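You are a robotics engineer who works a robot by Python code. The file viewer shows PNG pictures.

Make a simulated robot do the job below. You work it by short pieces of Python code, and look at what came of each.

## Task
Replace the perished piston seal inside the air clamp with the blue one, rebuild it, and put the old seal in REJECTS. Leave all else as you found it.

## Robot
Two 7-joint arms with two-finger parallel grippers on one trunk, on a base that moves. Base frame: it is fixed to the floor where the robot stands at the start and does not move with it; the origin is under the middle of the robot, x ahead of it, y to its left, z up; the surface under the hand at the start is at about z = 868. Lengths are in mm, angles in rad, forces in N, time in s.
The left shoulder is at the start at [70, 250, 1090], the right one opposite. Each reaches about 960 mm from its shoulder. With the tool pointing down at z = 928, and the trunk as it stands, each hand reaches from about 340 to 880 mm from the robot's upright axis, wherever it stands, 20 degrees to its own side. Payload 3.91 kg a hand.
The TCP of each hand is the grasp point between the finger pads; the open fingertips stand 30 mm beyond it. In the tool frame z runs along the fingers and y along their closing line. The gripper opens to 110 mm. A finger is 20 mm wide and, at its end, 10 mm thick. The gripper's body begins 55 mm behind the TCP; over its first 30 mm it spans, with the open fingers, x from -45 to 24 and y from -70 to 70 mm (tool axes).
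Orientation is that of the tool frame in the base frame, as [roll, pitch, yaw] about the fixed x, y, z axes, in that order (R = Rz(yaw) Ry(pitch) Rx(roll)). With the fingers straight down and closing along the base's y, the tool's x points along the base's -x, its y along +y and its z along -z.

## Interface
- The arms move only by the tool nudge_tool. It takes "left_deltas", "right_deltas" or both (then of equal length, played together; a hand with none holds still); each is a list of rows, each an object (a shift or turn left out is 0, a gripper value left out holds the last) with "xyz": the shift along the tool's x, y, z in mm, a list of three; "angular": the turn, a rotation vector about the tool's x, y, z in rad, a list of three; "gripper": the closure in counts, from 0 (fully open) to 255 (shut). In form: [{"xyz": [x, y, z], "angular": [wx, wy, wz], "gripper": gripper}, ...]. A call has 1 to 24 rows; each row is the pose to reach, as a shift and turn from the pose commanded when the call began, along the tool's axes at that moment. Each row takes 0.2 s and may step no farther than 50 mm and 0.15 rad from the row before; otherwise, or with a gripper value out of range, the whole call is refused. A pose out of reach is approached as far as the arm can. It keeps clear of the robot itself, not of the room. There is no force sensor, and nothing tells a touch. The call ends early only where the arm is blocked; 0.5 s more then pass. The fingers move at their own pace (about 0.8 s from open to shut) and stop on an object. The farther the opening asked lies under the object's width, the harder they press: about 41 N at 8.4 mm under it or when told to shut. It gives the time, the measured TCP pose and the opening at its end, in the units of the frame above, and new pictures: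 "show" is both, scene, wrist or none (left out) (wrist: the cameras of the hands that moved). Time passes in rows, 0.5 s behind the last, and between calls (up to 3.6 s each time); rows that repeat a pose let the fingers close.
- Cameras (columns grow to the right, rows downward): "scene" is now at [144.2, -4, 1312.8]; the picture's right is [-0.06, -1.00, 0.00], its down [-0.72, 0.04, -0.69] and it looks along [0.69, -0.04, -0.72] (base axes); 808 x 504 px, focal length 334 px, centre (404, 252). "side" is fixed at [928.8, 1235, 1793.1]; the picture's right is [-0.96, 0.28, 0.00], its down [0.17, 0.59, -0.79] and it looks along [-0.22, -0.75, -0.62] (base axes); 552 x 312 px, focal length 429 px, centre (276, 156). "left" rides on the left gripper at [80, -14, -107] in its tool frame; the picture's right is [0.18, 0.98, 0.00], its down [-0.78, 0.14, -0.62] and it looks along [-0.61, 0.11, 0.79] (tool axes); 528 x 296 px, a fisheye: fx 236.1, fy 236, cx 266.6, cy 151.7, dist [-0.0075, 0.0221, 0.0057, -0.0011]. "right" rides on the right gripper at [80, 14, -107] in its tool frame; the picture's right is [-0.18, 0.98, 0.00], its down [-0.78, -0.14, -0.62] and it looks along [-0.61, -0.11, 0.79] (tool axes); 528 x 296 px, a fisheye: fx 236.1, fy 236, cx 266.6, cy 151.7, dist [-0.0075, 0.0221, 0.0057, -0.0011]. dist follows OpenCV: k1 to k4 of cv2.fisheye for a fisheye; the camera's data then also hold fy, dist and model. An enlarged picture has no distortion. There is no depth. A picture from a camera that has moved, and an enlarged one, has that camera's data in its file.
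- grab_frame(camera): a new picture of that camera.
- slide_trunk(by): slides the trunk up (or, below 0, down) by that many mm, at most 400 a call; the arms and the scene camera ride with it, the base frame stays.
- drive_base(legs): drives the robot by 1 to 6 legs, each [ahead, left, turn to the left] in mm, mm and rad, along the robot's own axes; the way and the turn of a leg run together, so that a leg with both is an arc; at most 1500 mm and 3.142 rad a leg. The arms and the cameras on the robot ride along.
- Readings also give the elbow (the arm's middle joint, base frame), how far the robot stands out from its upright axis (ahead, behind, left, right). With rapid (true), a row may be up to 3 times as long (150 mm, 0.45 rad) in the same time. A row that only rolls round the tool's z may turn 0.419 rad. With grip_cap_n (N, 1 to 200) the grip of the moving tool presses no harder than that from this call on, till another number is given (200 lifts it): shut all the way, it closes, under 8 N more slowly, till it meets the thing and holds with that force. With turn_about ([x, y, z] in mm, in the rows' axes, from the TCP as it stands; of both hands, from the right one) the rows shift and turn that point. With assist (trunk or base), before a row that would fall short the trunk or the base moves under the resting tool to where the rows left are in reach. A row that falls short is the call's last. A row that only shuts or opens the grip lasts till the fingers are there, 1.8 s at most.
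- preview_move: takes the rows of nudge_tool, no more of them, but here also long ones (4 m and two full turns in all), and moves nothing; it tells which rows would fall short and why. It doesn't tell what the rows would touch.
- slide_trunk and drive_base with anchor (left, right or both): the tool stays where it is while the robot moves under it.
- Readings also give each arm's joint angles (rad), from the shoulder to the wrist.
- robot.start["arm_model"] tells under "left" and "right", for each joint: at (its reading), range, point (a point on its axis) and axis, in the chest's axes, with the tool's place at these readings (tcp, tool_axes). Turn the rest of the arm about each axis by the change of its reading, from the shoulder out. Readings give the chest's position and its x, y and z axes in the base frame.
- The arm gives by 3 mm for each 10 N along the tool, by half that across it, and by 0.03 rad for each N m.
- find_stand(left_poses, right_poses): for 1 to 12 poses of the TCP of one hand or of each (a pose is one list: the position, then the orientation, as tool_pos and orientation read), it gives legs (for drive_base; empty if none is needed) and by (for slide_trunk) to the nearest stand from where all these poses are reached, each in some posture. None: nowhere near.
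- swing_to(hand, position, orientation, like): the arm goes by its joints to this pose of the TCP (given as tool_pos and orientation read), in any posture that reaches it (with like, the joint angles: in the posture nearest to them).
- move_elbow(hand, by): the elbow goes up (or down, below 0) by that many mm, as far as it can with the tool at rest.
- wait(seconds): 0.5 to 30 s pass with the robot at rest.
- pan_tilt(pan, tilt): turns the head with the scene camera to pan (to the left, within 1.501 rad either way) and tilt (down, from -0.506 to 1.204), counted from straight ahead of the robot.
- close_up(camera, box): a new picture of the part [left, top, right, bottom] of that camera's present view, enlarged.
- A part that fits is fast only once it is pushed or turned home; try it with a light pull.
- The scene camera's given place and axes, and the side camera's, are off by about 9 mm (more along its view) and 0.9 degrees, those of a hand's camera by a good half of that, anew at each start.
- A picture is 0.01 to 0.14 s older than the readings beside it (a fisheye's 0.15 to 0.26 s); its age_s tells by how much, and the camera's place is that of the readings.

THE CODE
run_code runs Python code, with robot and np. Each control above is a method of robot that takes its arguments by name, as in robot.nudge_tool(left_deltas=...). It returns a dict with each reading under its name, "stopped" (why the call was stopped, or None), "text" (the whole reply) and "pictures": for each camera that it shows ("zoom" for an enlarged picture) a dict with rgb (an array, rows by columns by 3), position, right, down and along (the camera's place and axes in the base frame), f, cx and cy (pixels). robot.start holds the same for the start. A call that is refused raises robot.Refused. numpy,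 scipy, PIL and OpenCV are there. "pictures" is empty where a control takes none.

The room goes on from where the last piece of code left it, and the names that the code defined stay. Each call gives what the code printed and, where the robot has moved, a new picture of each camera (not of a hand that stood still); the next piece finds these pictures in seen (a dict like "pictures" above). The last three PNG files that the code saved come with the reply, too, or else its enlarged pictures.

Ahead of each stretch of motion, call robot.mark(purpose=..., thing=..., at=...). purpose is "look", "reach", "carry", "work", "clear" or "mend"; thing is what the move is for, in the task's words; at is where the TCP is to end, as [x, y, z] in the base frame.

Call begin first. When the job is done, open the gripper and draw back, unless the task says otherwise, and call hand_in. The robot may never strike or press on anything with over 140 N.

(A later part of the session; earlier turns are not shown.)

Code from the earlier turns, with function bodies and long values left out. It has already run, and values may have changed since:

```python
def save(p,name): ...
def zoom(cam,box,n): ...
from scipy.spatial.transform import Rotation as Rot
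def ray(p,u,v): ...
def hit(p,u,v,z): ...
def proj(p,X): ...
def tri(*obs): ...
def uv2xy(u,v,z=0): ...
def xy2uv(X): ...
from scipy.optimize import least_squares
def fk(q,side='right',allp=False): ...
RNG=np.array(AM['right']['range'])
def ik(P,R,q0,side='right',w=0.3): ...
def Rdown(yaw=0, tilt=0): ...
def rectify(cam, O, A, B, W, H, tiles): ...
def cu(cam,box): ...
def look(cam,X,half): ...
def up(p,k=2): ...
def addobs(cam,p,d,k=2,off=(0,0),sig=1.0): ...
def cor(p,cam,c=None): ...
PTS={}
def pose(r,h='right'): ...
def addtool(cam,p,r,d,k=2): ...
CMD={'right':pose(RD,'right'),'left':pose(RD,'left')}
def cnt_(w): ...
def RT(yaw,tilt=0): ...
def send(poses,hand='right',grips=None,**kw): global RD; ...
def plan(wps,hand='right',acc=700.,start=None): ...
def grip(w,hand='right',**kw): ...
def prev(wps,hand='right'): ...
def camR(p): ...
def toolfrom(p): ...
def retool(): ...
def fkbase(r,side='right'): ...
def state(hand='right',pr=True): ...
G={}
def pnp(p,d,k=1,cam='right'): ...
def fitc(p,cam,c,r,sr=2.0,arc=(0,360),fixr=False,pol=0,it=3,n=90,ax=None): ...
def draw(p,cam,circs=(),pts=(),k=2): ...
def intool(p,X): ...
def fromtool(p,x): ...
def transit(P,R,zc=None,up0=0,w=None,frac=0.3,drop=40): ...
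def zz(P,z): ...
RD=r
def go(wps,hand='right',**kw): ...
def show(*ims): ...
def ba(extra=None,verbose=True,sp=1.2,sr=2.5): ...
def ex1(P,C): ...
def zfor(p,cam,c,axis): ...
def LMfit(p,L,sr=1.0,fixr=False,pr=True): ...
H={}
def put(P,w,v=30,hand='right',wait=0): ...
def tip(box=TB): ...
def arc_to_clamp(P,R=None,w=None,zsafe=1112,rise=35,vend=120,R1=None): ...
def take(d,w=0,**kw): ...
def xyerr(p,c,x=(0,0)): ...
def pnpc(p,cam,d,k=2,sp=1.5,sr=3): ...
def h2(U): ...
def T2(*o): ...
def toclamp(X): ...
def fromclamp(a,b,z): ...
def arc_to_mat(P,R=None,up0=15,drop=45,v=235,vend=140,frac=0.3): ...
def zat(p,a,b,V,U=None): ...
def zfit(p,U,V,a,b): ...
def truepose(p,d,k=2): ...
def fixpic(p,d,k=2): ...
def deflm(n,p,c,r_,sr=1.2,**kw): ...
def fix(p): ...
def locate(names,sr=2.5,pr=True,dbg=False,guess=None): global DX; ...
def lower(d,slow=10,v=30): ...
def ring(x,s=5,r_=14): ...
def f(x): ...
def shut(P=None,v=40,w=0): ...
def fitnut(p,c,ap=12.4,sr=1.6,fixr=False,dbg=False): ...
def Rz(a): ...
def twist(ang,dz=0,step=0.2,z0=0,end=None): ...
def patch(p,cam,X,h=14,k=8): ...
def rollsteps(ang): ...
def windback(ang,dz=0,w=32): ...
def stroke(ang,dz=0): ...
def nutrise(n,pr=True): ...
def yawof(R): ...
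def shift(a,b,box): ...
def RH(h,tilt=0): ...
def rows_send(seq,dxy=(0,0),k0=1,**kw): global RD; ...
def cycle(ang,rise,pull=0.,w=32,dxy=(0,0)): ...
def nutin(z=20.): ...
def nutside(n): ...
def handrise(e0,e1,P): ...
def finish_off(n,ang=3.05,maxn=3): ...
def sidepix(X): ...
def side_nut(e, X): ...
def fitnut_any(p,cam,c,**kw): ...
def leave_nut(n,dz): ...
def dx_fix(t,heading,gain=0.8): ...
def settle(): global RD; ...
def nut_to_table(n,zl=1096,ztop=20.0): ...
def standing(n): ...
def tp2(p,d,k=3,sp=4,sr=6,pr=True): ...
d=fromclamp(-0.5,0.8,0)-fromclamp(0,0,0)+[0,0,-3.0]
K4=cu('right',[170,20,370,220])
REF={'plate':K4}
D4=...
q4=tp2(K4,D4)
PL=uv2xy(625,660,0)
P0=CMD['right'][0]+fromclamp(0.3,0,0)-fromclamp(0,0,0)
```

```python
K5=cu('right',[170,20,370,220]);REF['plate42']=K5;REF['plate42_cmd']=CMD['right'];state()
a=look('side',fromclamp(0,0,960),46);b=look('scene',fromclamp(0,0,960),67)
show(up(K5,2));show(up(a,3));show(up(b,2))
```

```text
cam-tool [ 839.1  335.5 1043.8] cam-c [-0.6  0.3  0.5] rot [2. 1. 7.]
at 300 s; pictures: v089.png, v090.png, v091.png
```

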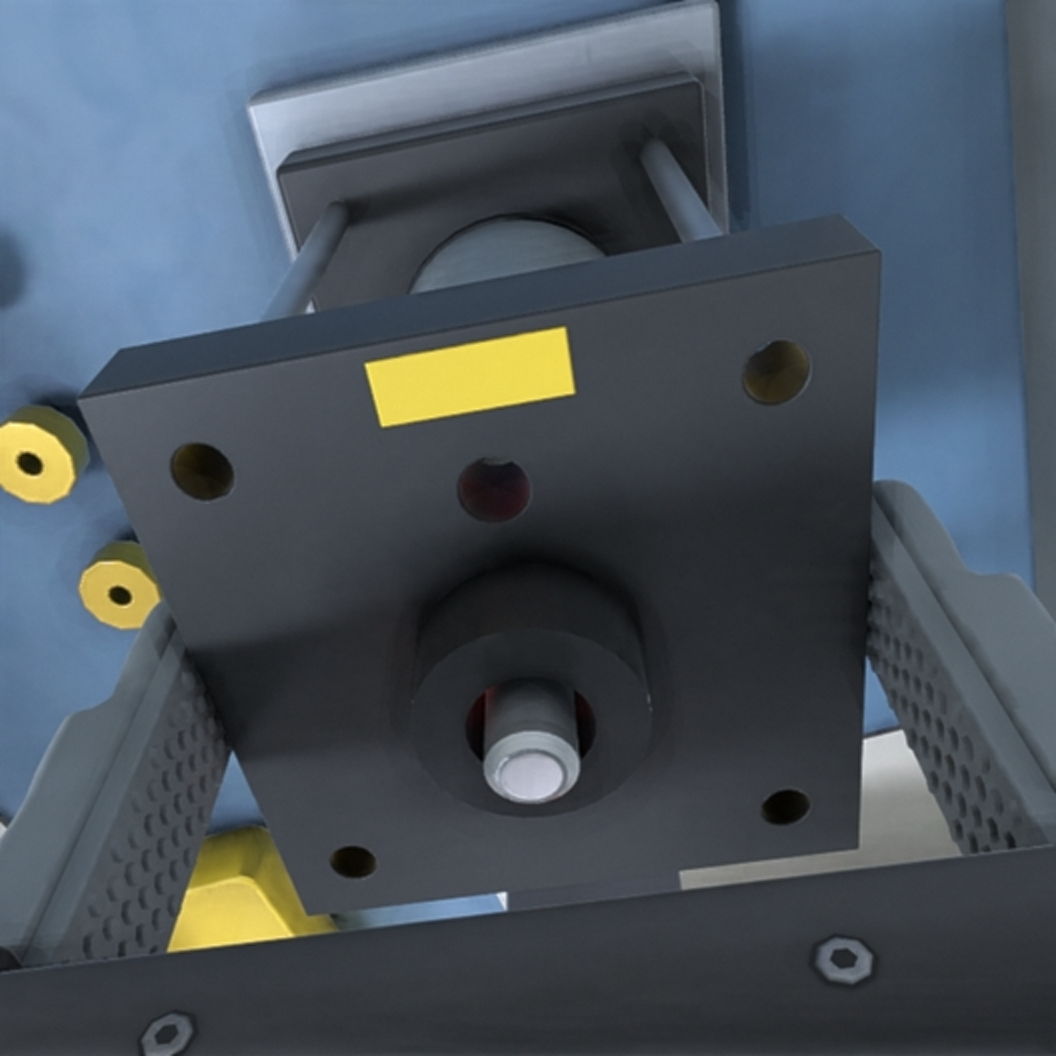

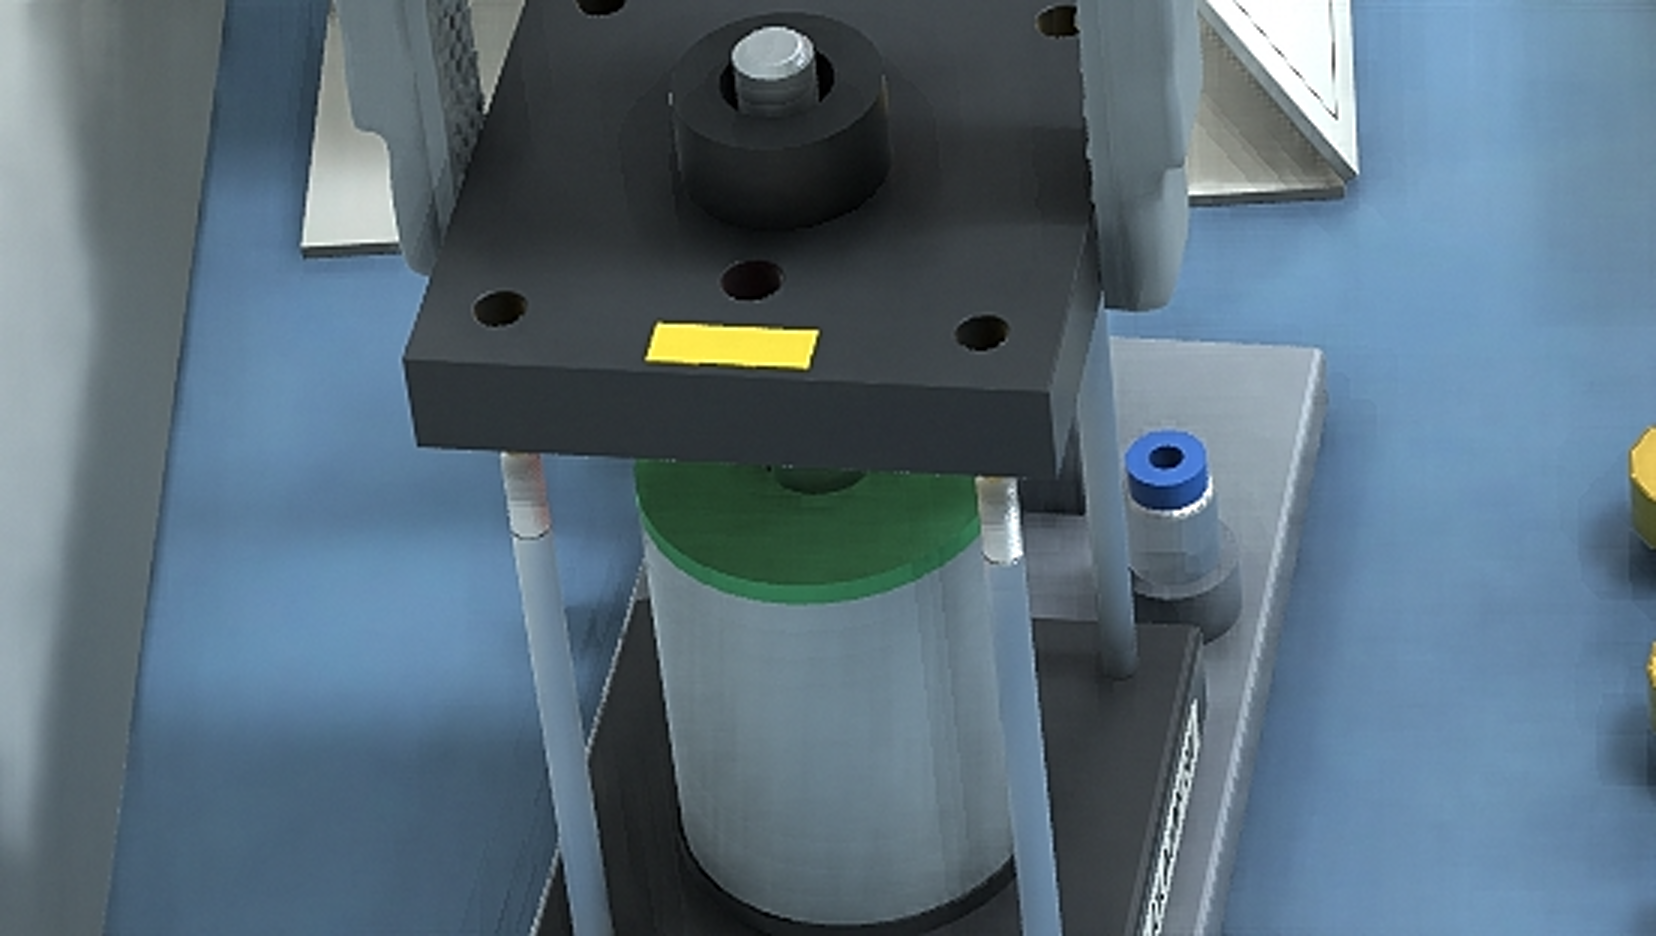

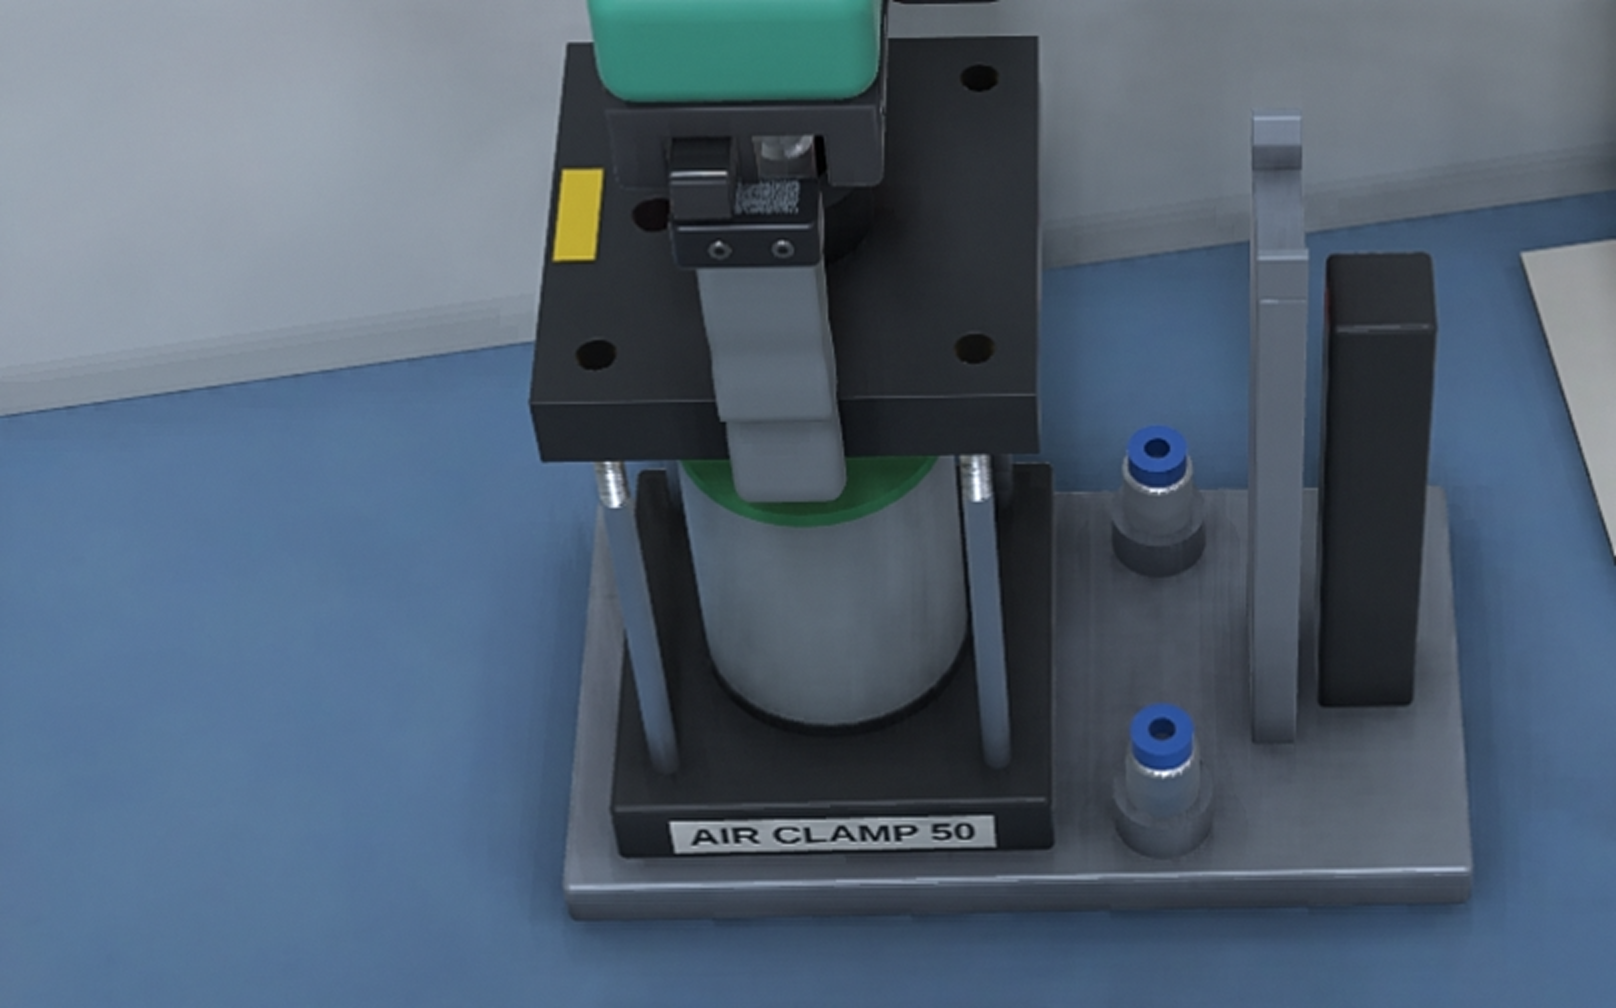

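```python
ps=robot.grab_frame(camera='scene')['pictures']['scene'];q=cor(ps,'scene')
for U,V in [(483,575),(483,520),(490,665),(228,605)]: print(U,V,xy2uv(hit(q,U/2,V/2,865)).round(0))
PL=uv2xy(625,660,892)
prev([dict(P=CMD['right'][0]+[0,0,55],v=70,b=8),dict(P=np.r_[PL[:2],1095],b=70),dict(P=PL+[0,0,15])])
```

```text
483 575 [741. 837. 865.]
483 520 [834. 846. 865.]
490 665 [609. 816. 865.]
228 605 [ 754. 1147.  865.]
13 every row is in reach
at 300 s; pictures: scene, side
```

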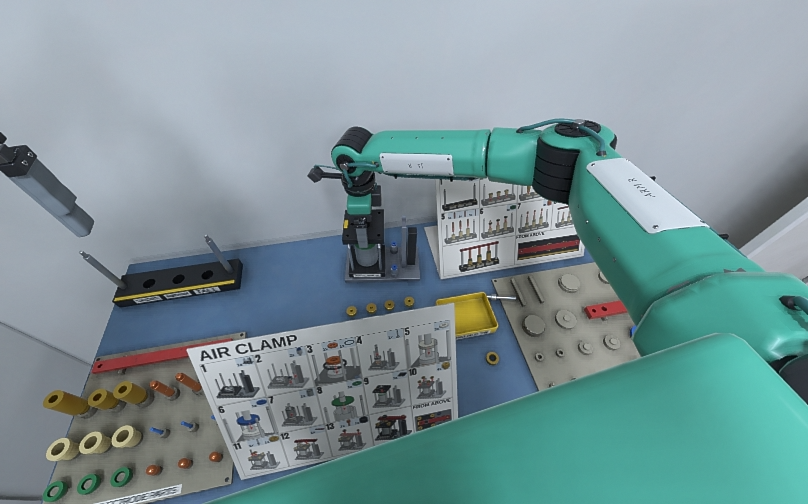

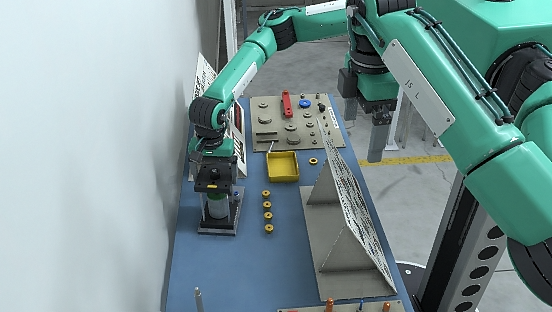

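```python
def chest():
    return np.array(RD['chest position'],float),np.array(RD['chest axes'],float).T
def armpts(q):
    c,A=chest();T,Rr,pts=fk(q,'right',True);return [c+A@p for p in pts]+[c+A@T]
def ikmin(path,q0=None):
    c,A=chest();q=np.array(RD['right_joint angles'] if q0 is None else q0,float);out=[]
    for P,R in path:
        Pc=A.T@(P-c);Rc=A.T@R;qq=q.copy()
        def f(x):
            T,Rr=fk(x);return np.r_[T-Pc,200*Rot.from_matrix(Rc.T@Rr).as_rotvec(),1.0*(x-qq)]
        q=least_squares(f,np.clip(q,RNG[:,0]+.01,RNG[:,1]-.01),bounds=(RNG[:,0],RNG[:,1]),max_nfev=40).x;out.append(q)
    return out
def segd(A,B,C,D):
    t=np.linspace(0,1,60)[:,None];X=A+(B-A)*t;Y=C+(D-C)*np.linspace(0,1,200)[:,None]
    return np.linalg.norm(X[:,None]-Y[None],axis=2).min()
def clear_(q):
    p=armpts(q);E,W=p[3],p[5]
    return dict(elbow=xy2uv(E).round(0),wrist=xy2uv(W).round(0),air=segd(E,W,uv2xy(472,385,1121),uv2xy(472,790,1121)).round(0),el=segd(E,W,uv2xy(830,319,1121),uv2xy(830,-80,1121)).round(0))
print([xy2uv(p).round(0) for p in armpts(np.array(RD['right_joint angles']))],xy2uv(RD['right_elbow']))
WP=[dict(P=CMD['right'][0]+[0,0,57],v=70,b=8),dict(P=np.r_[PL[:2],1095],b=60),dict(P=PL+[0,0,12],v=150)]
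qs=ikmin(plan(WP)[0]);print(qs[-1],clear_(qs[-1]))
```

```text
[array([ 163.,  357., 1403.]), array([ 170.,  282., 1403.]), array([ 283.,  251., 1378.]), array([ 552.,  198., 1317.]), array([ 626.,  288., 1289.]), array([ 749.,  501., 1236.]), array([ 749.,  502., 1181.]), array([ 749.,  502., 1046.])] [ 548.25  196.45 1317.5 ]
[ 1.14  0.02 -1.79  1.15 -1.9   1.21 -0.07] {'elbow': array([ 529.,  330., 1232.]), 'wrist': array([ 625.,  660., 1094.]), 'air': np.float64(110.0), 'el': np.float64(302.0)}
at 300 s; pictures: none, as the robot has not moved
```

```python
WP=[dict(P=CMD['right'][0]+[0,0,60],v=75,b=10),dict(P=np.r_[PL[:2],1097],b=60,v=190),dict(P=PL+[0,0,10],v=170)]
r=go(WP)
```

```text
t 303.4 rows 16 meas [747.8 516.5 901.7] m-c [-0.  -0.2 -0.3] rot mrad [1. 1. 4.] w 96.1 q [ 1.14  0.02 -1.79  1.17 -1.9   1.21 -0.06]
at 303 s; pictures: scene, right, side
```

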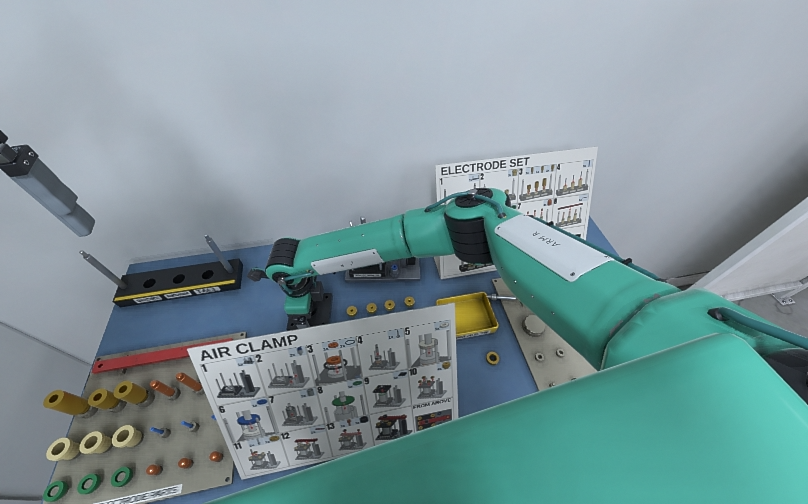

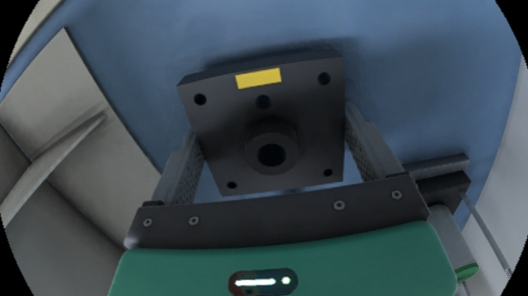

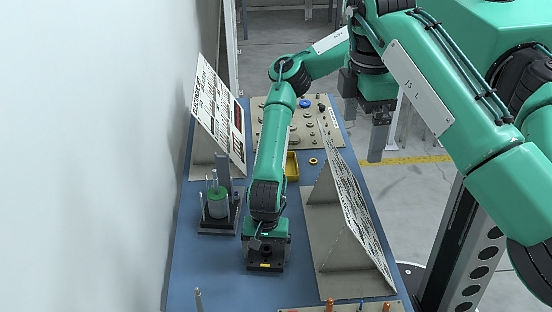

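```python
state()
r=go([dict(P=np.r_[PL[:2],894],v=50,b=1),dict(P=np.r_[PL[:2],888.5],v=20)])
```

```text
cam-tool [746.8 515.8 902.2] cam-c [-1.  -0.9  0.2] rot [2. 3. 5.]
t 304.2 rows 3 meas [748.7 518.  890.1] m-c [0.9 1.3 1.6] rot mrad [-0. -1.  4.] w 96.1 q [ 1.12  0.01 -1.79  1.13 -1.91  1.19 -0.07]
at 304 s; pictures: scene, right, side
```

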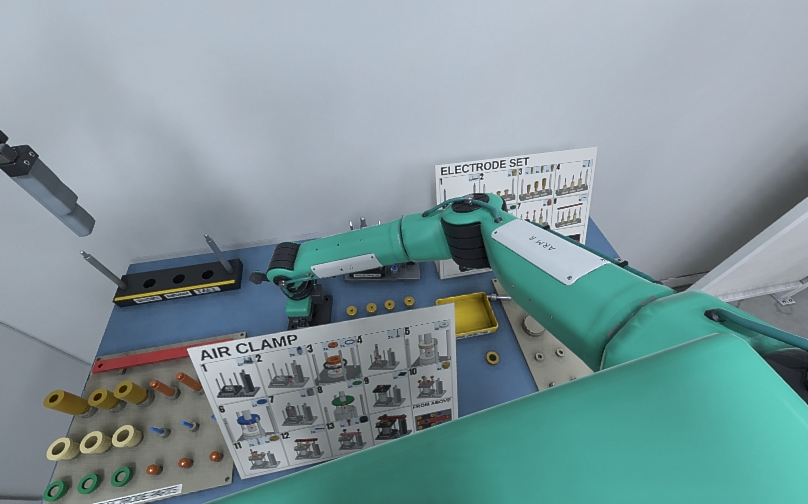

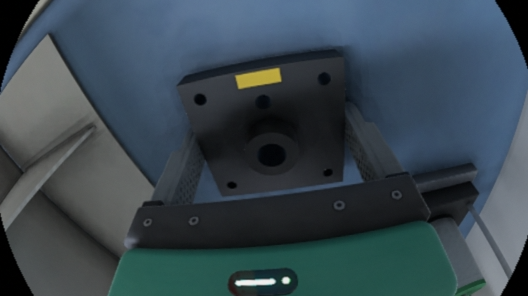

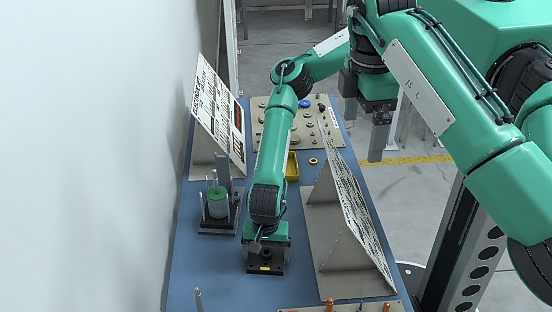

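```python
state();K6=cu('right',[170,20,370,220])
a=look('side',PL,46);b=look('side',fromclamp(0,0,975),46);SG=b
show(up(K6,2));show(up(a,3));show(draw(b,'side',[(fromclamp(0,0,971.7),29),(fromclamp(0,0,1052.7),5),(fromclamp(0,0,1023),8)],[PTS['tip'+n] for n in ['FL','BL','FR','BR']],k=3))
```

```text
cam-tool [747.5 517.  890.2] cam-c [-0.3  0.3  1.7] rot [ 2. -1.  5.]
at 304 s; pictures: v092.png, v093.png, v094.png
```

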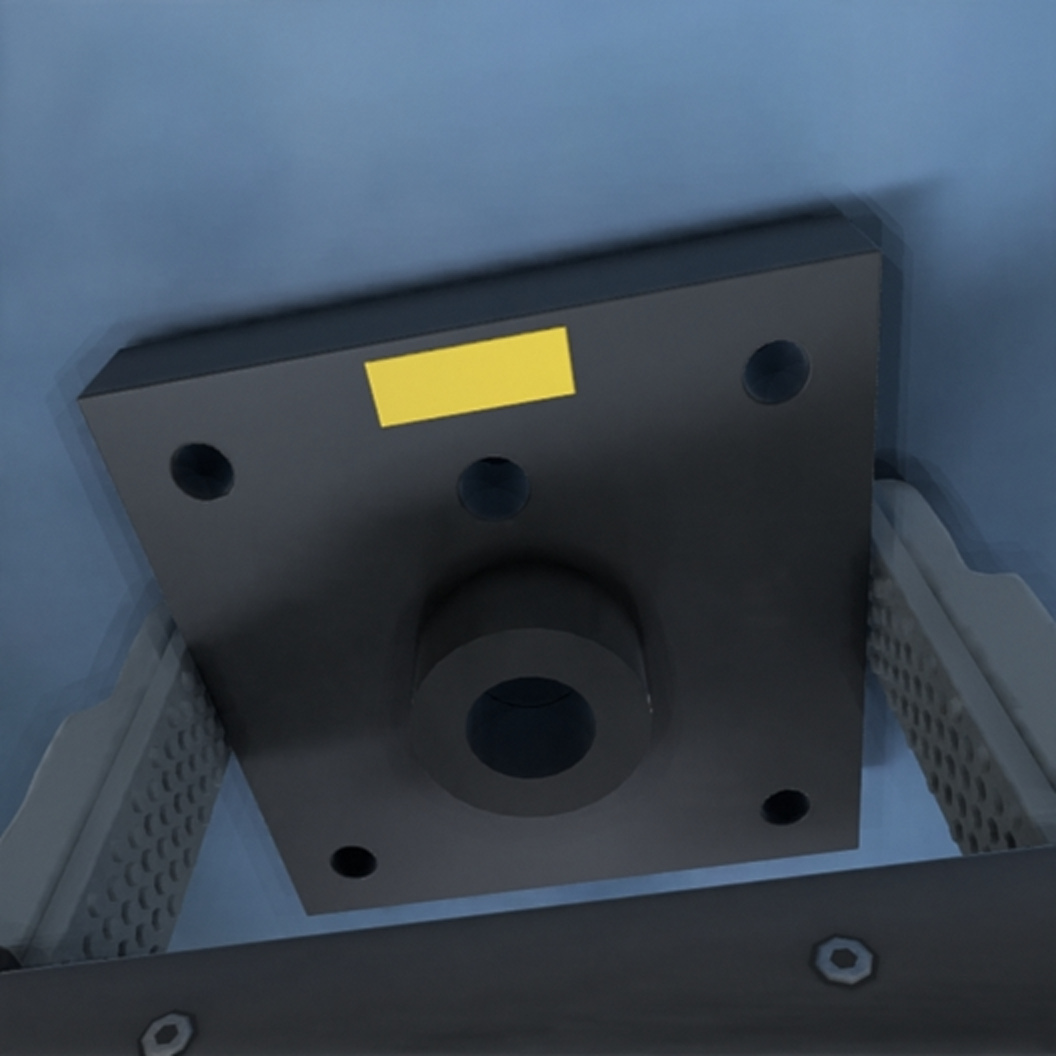

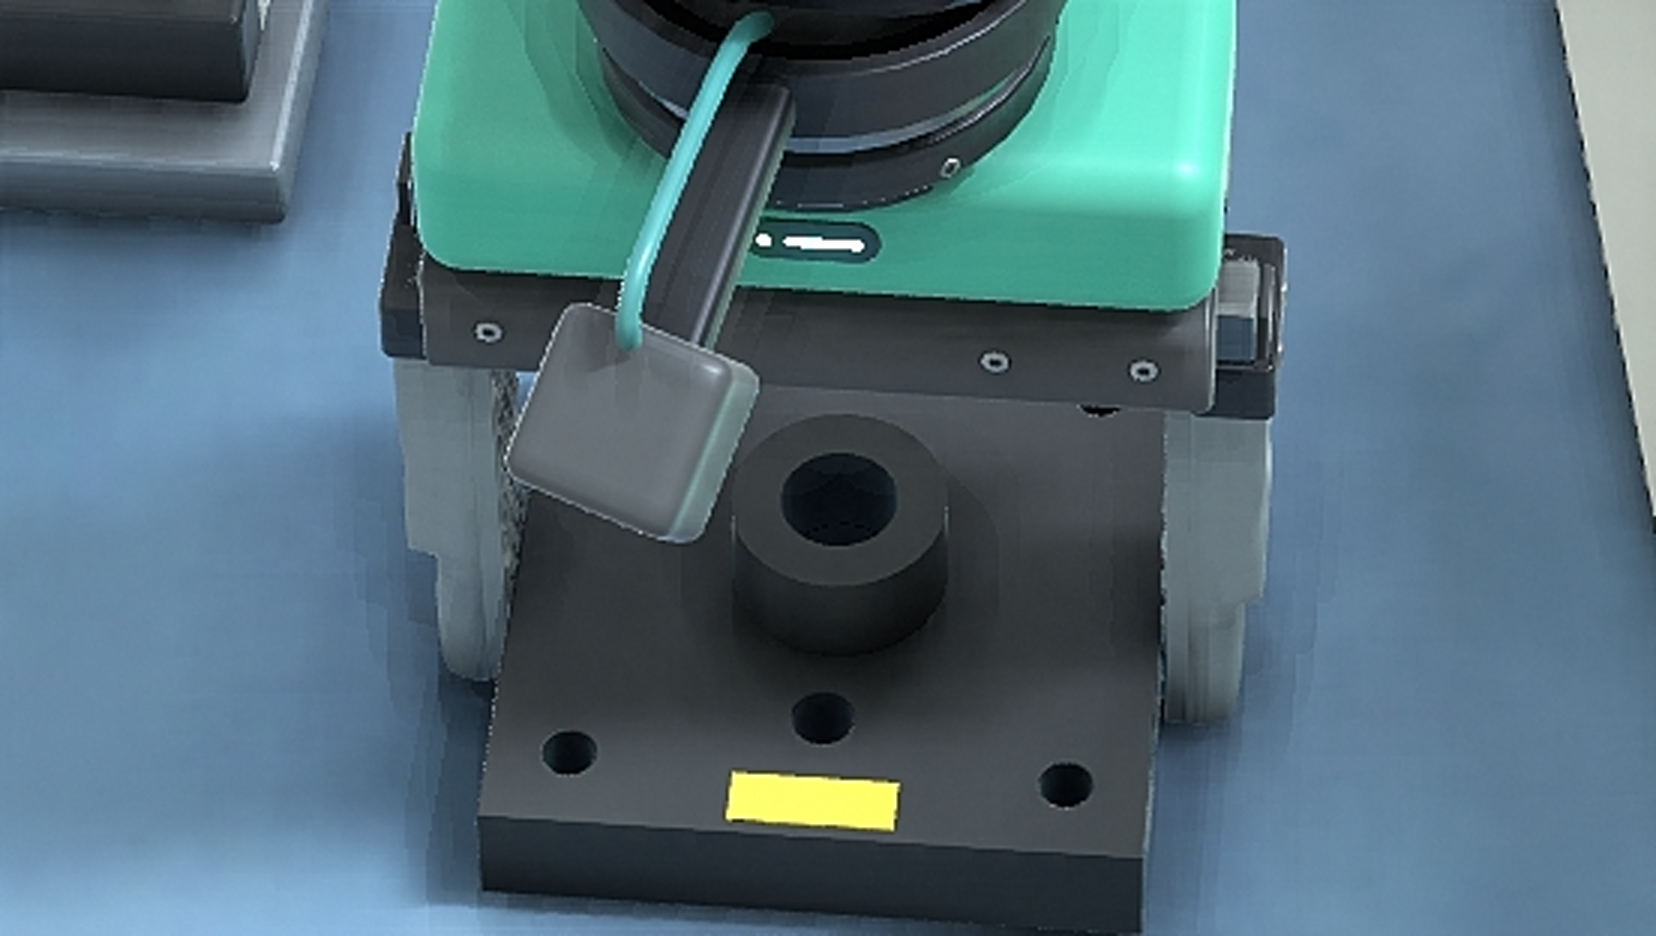

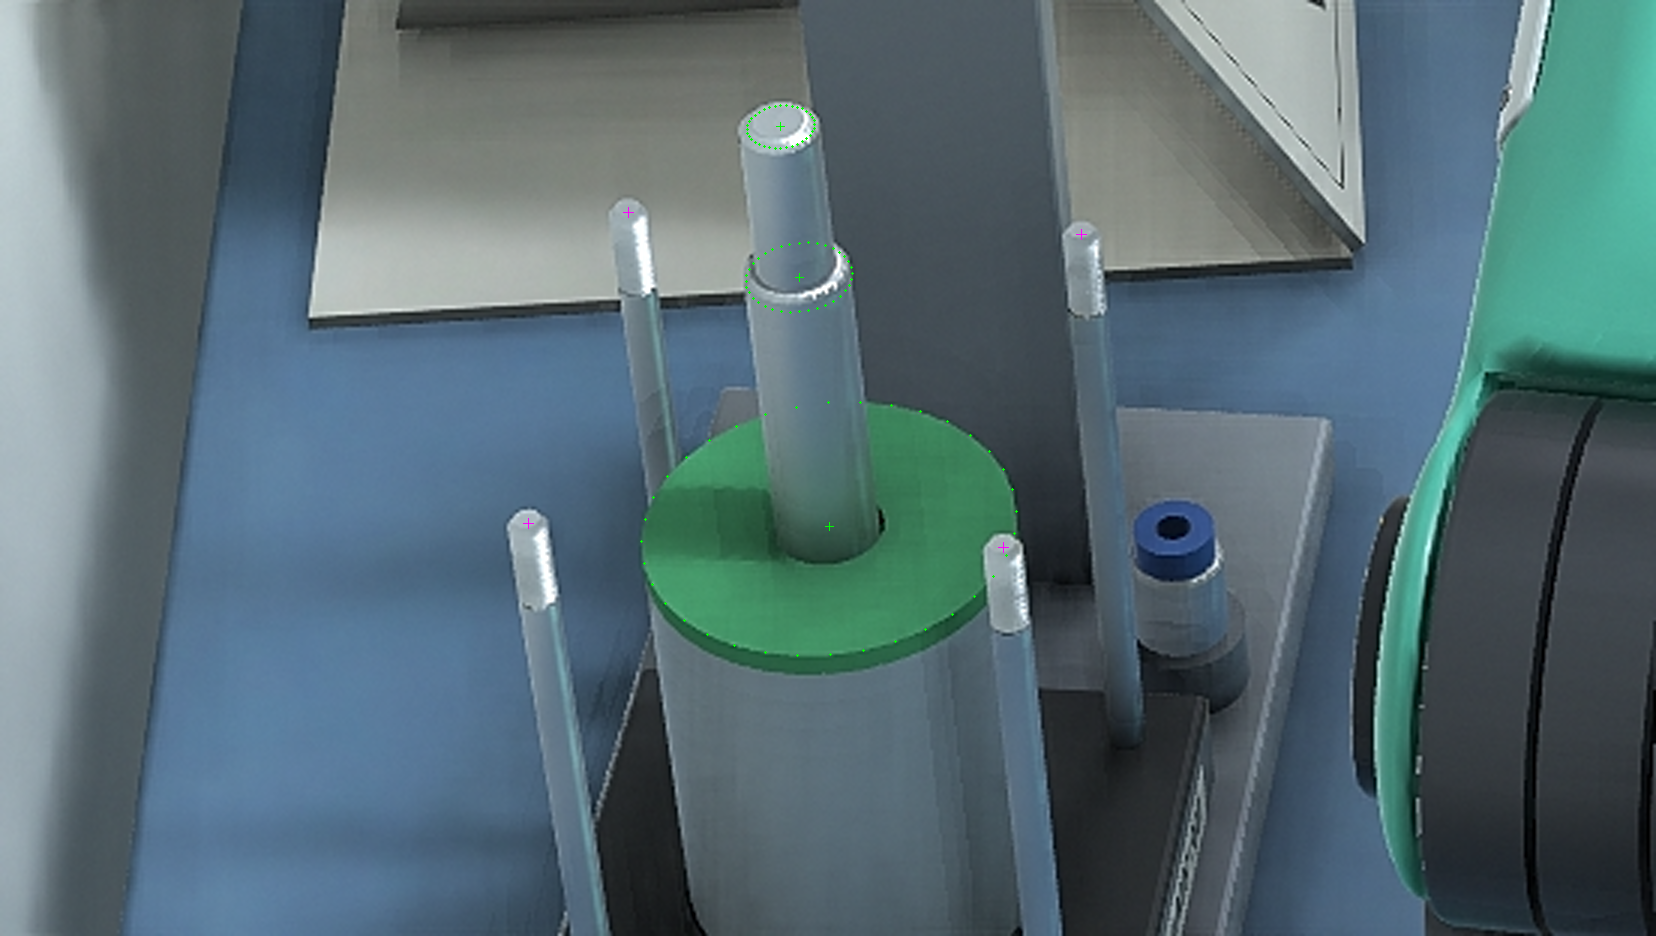

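```python
def rayT(p,U,V,k=2):
    qq=cor(p,'right');P,R=toolfrom(p);o,d=ray(qq,(U+.5)/k-.5,(V+.5)/k-.5);return R.T@(o-P),R.T@d
def onT(p,U,V,ax,val,k=2):
    o,d=rayT(p,U,V,k);return (o+d*(val-o[ax])/d[ax])
for U,V in [(100,958),(528,908),(1000,850)]: print('palm edge',onT(K6,U,V,2,-55).round(1))
pr=robot.grab_frame(camera='right')['pictures']['right']
for U,V in [(420,622),(1228,527),(800,742),(400,748),(1270,662)]: print([onT(pr,U,V,2,z,3).round(1) for z in (-55,-70,-75)])
c,r_,qq=fitc(SG,'side',fromclamp(0,0,971.7),29,sr=1.0,arc=[(-30,10),(200,235),(290,330)]);print(toclamp(c),r_,qq)
a=look('side',PL+[0,0,45],46);show(up(a,3));FS=a
b=look('scene',PL+[0,0,45],50);show(up(b,2))
```

```text
palm edge [ 23.5 -33.  -55. ]
palm edge [ 23.3   2.7 -55. ]
palm edge [ 23.4  38.6 -55. ]
[array([ 23.3, -53.3, -55. ]), array([ 40.1, -35.4, -70. ]), array([ 45.7, -29.5, -75. ])]
[array([ 22.5,  54.7, -55. ]), array([ 39.6,  43.1, -70. ]), array([ 45.3,  39.2, -75. ])]
[array([-12.9,  -5.6, -55. ]), array([ 13.8,  -0.7, -70. ]), array([ 22.7,   0.9, -75. ])]
[array([-13.5, -83.9, -55. ]), array([ 13.4, -57.6, -70. ]), array([ 22.4, -48.9, -75. ])]
[array([-13.3,  73.2, -55. ]), array([ 13.5,  56.6, -70. ]), array([ 22.4,  51. , -75. ])]
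[  0.07   0.25 971.7 ] 29.02090868466326 0.6785714285714286
at 304 s; pictures: v095.png, v096.png
```

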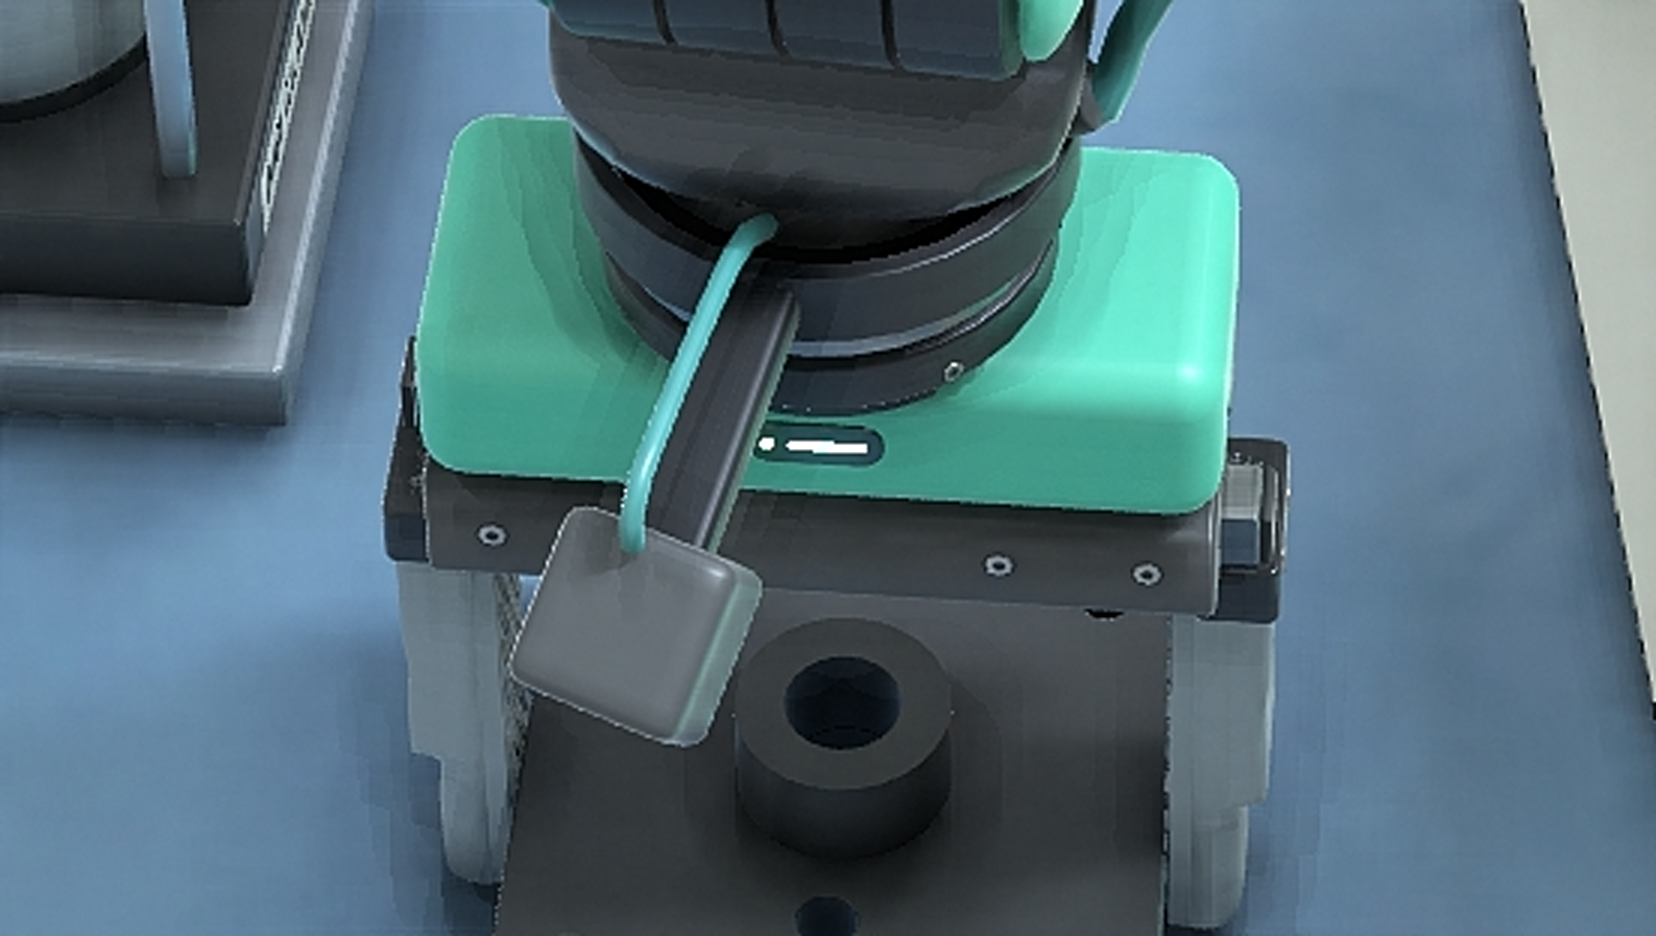

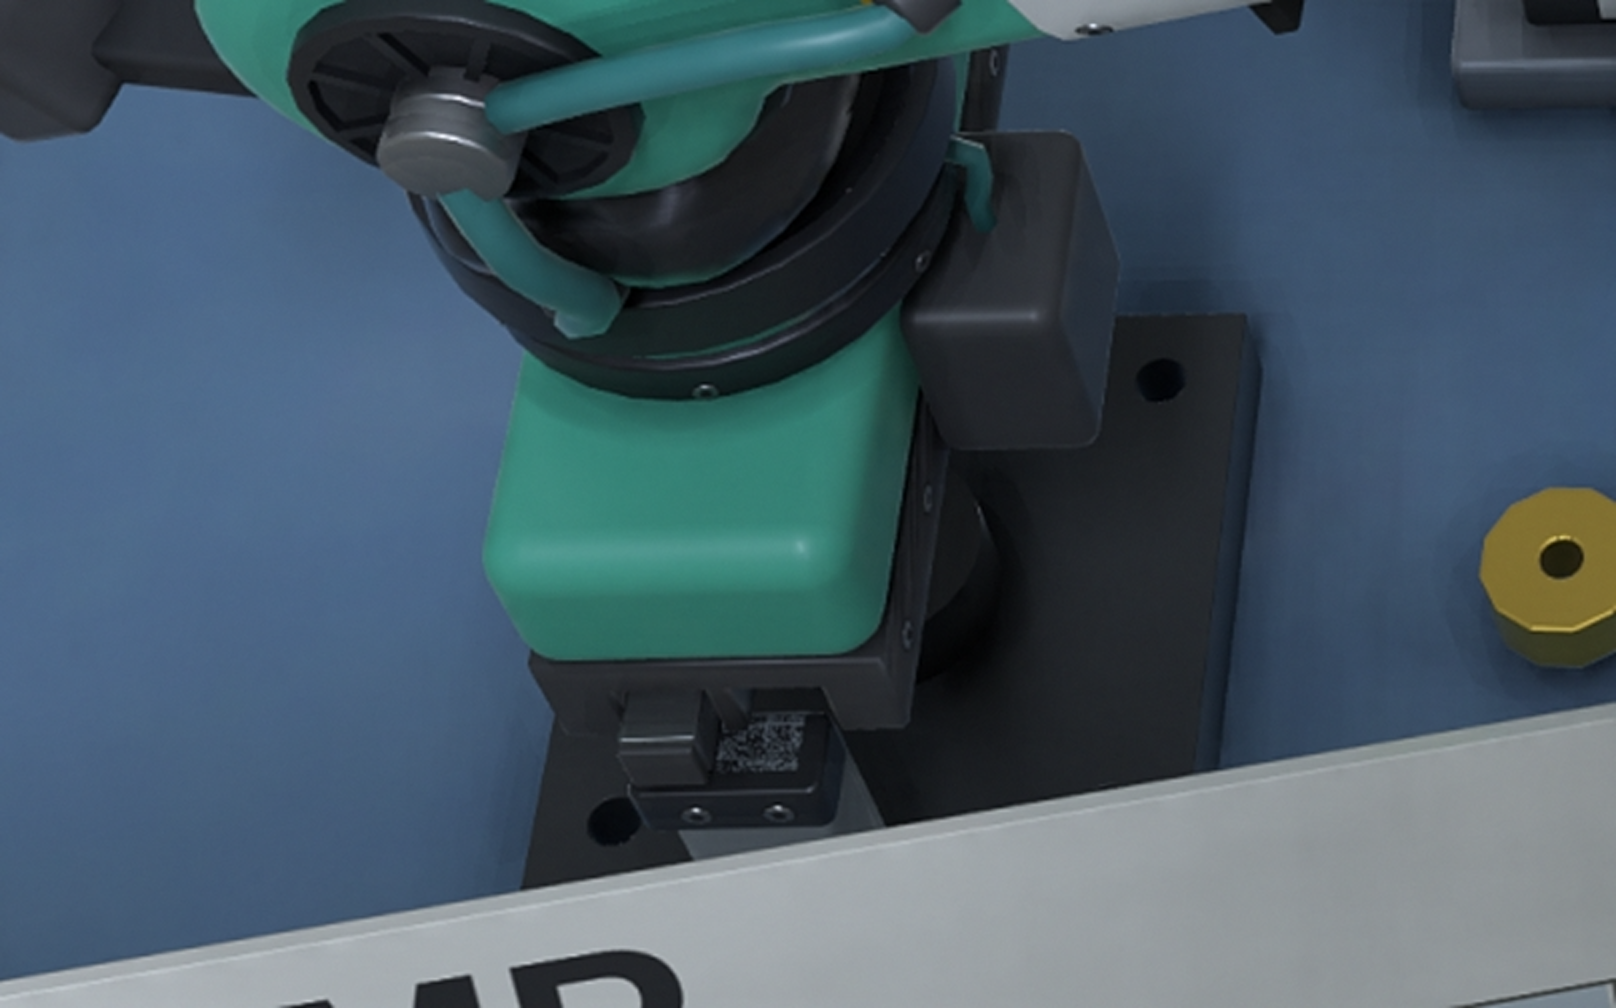

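```python
def sdbox(X,lo,hi):
    lo=np.array(lo,float);hi=np.array(hi,float);q=np.abs(X-(lo+hi)/2)-(hi-lo)/2
    return np.linalg.norm(np.maximum(q,0),axis=1)+np.minimum(q.max(1),0)
def handsd(X,w):
    Y=X.copy();Y[:,1]=np.abs(Y[:,1]);h=w/2
    d={'tip':sdbox(Y,[-10.5,h,6],[10.5,h+10.5,30]),'fing':sdbox(Y,[-11.5,h,-42],[11.5,h+16,6]),'block':sdbox(Y,[-13.5,h-2,-56],[13.5,h+16,-42]),
       'body':sdbox(Y,[-24,-1,-105],[23.6,57,-55]),'box':sdbox(Y,[-45,-1,-112],[-24,19,-68]),
       'wrist':np.maximum(np.hypot(X[:,0],X[:,1])-42,np.abs(X[:,2]+170)-65),'cam':np.linalg.norm(X-[88,15,-117],axis=1)-24,'brk':sdbox(X,[30,-4,-124],[85,22,-106])}
    return d
def cyl(a,b,r,z0,z1,n=16):
    t=np.linspace(0,2*np.pi,n,endpoint=False);return np.array([fromclamp(a+r*np.cos(k),b+r*np.sin(k),z) for k in t for z in np.r_[np.arange(z0,z1,2.5),z1]])
def boxpts(a0,a1,b0,b1,z0,z1,s=4):
    g=lambda l,h:np.r_[np.arange(l,h,s),h]
    return np.array([fromclamp(a,b,z) for a in g(a0,a1) for b in g(b0,b1) for z in g(z0,z1) if a in(a0,a1) or b in(b0,b1) or z==z1])
OBS={'rod':np.r_[cyl(0,0,8,935,1025),cyl(0,0,6,1025,1052.7)],'fork':np.r_[boxpts(-26,26,-98,-87,872,1037),boxpts(-12,12,-130,-106,872,1018)]}
for n,(a,b) in dict(FL=(-36,36),BL=(36,36),FR=(-36,-36),BR=(36,-36)).items(): OBS['t'+n]=cyl(a,b,3,891,1003)
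def clr(poses,ws,obs=None,pr=True,sub=4,start=None):
    obs=OBS if obs is None else obs;out={}
    if np.isscalar(ws): ws=[ws]*len(poses)
    A=poses[0] if start is None else start
    for i,((P,R),w) in enumerate(zip(poses,ws)):
        for t in np.linspace(0,1,sub+1)[1:]:
            Pi=A[0]+(P-A[0])*t;Ri=A[1]@Rot.from_rotvec(Rot.from_matrix(A[1].T@R).as_rotvec()*t).as_matrix()
            for n,X in obs.items():
                for k,d in handsd((X-Pi)@Ri,w).items():
                    if n not in out or d.min()<out[n][0]: out[n]=(round(float(d.min()),1),k,i)
        A=(P,R)
    if pr: print(out)
    return out
HB=1.204-0.004
for th,xg,zg in [(0.40,3.5,15),(0.42,3.3,13),(0.42,3.0,14),(0.38,4.2,16)]:
    R=RH(HB,-th);P=fromclamp(0,0,971.7)-R@[xg,0,zg];print(th,xg,zg,toclamp(P).round(1));clr([(P,R)],58)
RB=RH(HB,-0.41);PB=fromclamp(0,0,971.7)-RB@[3.3,0,14.5]
A=CMD['right'][0];E=PB+[0,0,32]-np.array([0.3,1.2,1.3])
WP=[dict(P=A+[0,0,120],b=70),dict(P=np.r_[E[:2]+(A[:2]-E[:2])*0.3,1098],R=RB,b=50,w=76),dict(P=np.r_[E[:2],1095],b=28),dict(P=E,v=130)]
pp,gs=plan(WP);print(len(pp));clr(pp,76);clr(pp,110);prev(WP)
qs=ikmin(pp+[(PB,RB)]);print(qs[-1],clear_(qs[-1]))
```

```text
0.4 3.5 15 [ -0.   -9.1 984.2]
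{'rod': (2.9, 'body', 0), 'fork': (6.1, 'box', 0), 'tFL': (20.6, 'tip', 0), 'tBL': (20.9, 'tip', 0), 'tFR': (3.3, 'fing', 0), 'tBR': (3.1, 'fing', 0)}
0.42 3.3 13 [ -0.   -8.3 982.2]
{'rod': (3.2, 'body', 0), 'fork': (4.4, 'box', 0), 'tFL': (19.4, 'tip', 0), 'tBL': (19.6, 'tip', 0), 'tFR': (2.7, 'fing', 0), 'tBR': (2.4, 'fing', 0)}
0.42 3.0 14 [ -0.   -8.4 983.3]
{'rod': (3.4, 'body', 0), 'fork': (4.7, 'box', 0), 'tFL': (19.5, 'tip', 0), 'tBL': (19.8, 'tip', 0), 'tFR': (3.0, 'fing', 0), 'tBR': (2.7, 'fing', 0)}
0.38 4.2 16 [ -0.   -9.8 985. ]
{'rod': (2.3, 'body', 0), 'fork': (7.3, 'box', 0), 'tFL': (21.8, 'tip', 0), 'tBL': (22.1, 'tip', 0), 'tFR': (3.5, 'fing', 0), 'tBR': (3.2, 'fing', 0)}
12
{'rod': (18.5, 'tip', 7), 'fork': (23.4, 'box', 11), 'tFL': (21.4, 'tip', 11), 'tBL': (21.7, 'tip', 10), 'tFR': (14.4, 'fing', 11), 'tBR': (14.1, 'fing', 11)}
{'rod': (21.5, 'body', 11), 'fork': (23.4, 'box', 11), 'tFL': (27.7, 'tip', 11), 'tBL': (28.3, 'tip', 11), 'tFR': (22.6, 'fing', 11), 'tBR': (22.4, 'fing', 11)}
12 every row is in reach
[ 1.14  0.5  -1.53  1.31 -1.68  0.96 -0.55] {'elbow': array([ 514.,  141., 1255.]), 'wrist': array([ 739.,  419., 1158.]), 'air': np.float64(205.0), 'el': np.float64(140.0)}
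at 304 s; pictures: scene, side
```

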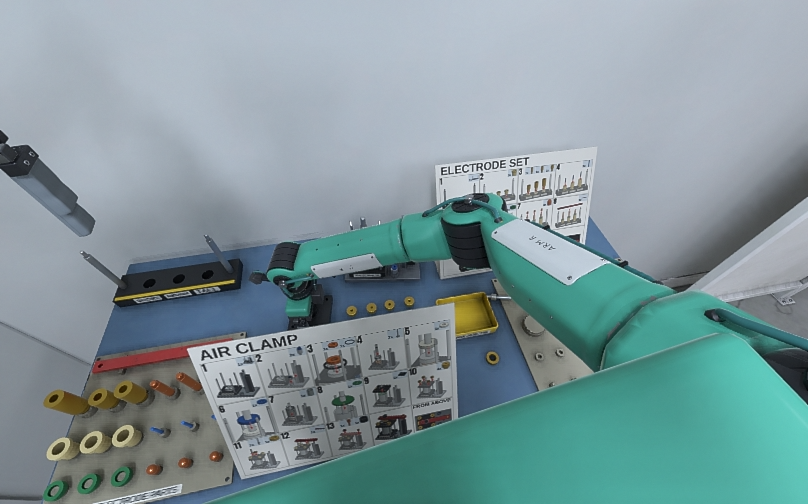

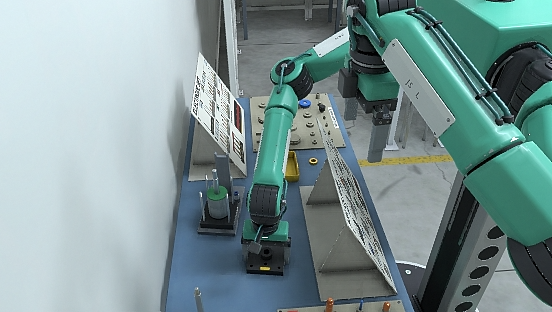

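```python
H['plate']=CMD['right']
robot.mark(purpose='clear',thing='top plate',at=[float(x) for x in A+[0,0,60]])
r=grip(110)
robot.mark(purpose='reach',thing='barrel with its gasket',at=[float(x) for x in PB])
r=go(WP)
```

```text
t 304.8 rows 1 meas [748.9 517.9 890.5] m-c [1.1 1.2 2. ] rot mrad [-0. -1.  6.] w 109.8 q [ 1.12  0.01 -1.79  1.13 -1.91  1.19 -0.08] 
t 307.7 rows 12 meas [ 837.4  329.2 1014.9] m-c [1.1 2.3 0.5] rot mrad [-0.  3.  6.] w 75.7 q [ 1.19  0.52 -1.52  1.38 -1.67  1.   -0.52]
at 308 s; pictures: scene, right, side
```

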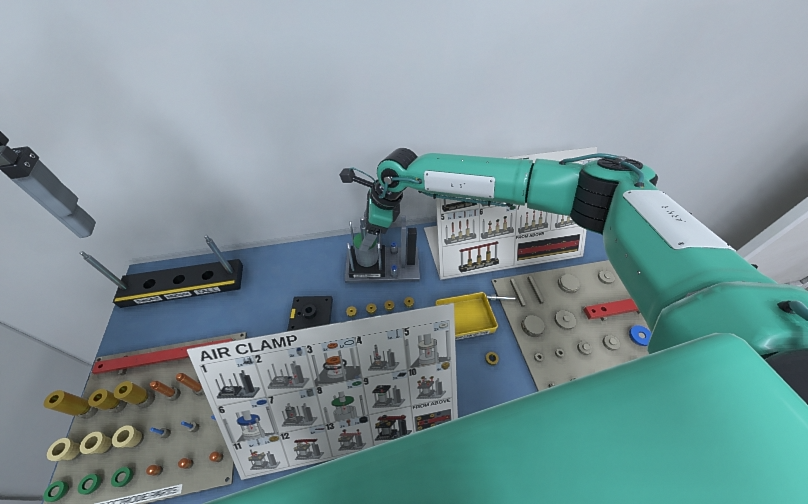

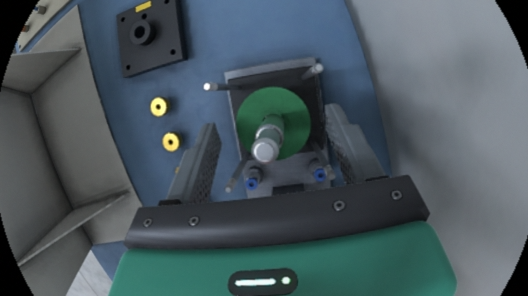

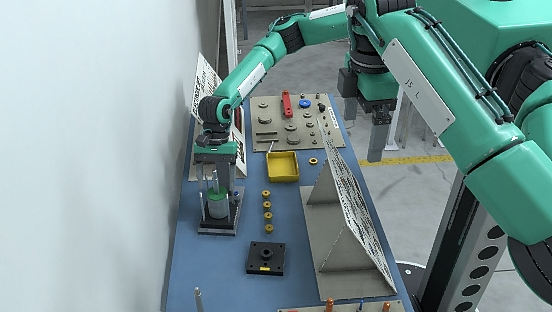

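```python
state();pr=robot.grab_frame(camera='right')['pictures']['right']
u,v=proj(cor(pr,'right'),fromclamp(0,0,971.7))[0];print(u,v)
K7=cu('right',[u-100,max(0,v-100),u+100,max(0,v-100)+200])
show(draw(K7,'right',[(fromclamp(0,0,971.7),29),(fromclamp(0,0,1052.7),6),(fromclamp(0,0,1025),8)],[PTS['tip'+n] for n in ['FL','BL','FR','BR']],k=3))
b=look('scene',fromclamp(0,-30,1020),67);show(up(b,2))
```

```text
cam-tool [ 836.8  326.5 1016. ] cam-c [ 0.4 -0.4  1.6] rot [-1.  2.  7.]
271.86292469501626 124.32551709194904
at 308 s; pictures: v097.png, v098.png
```

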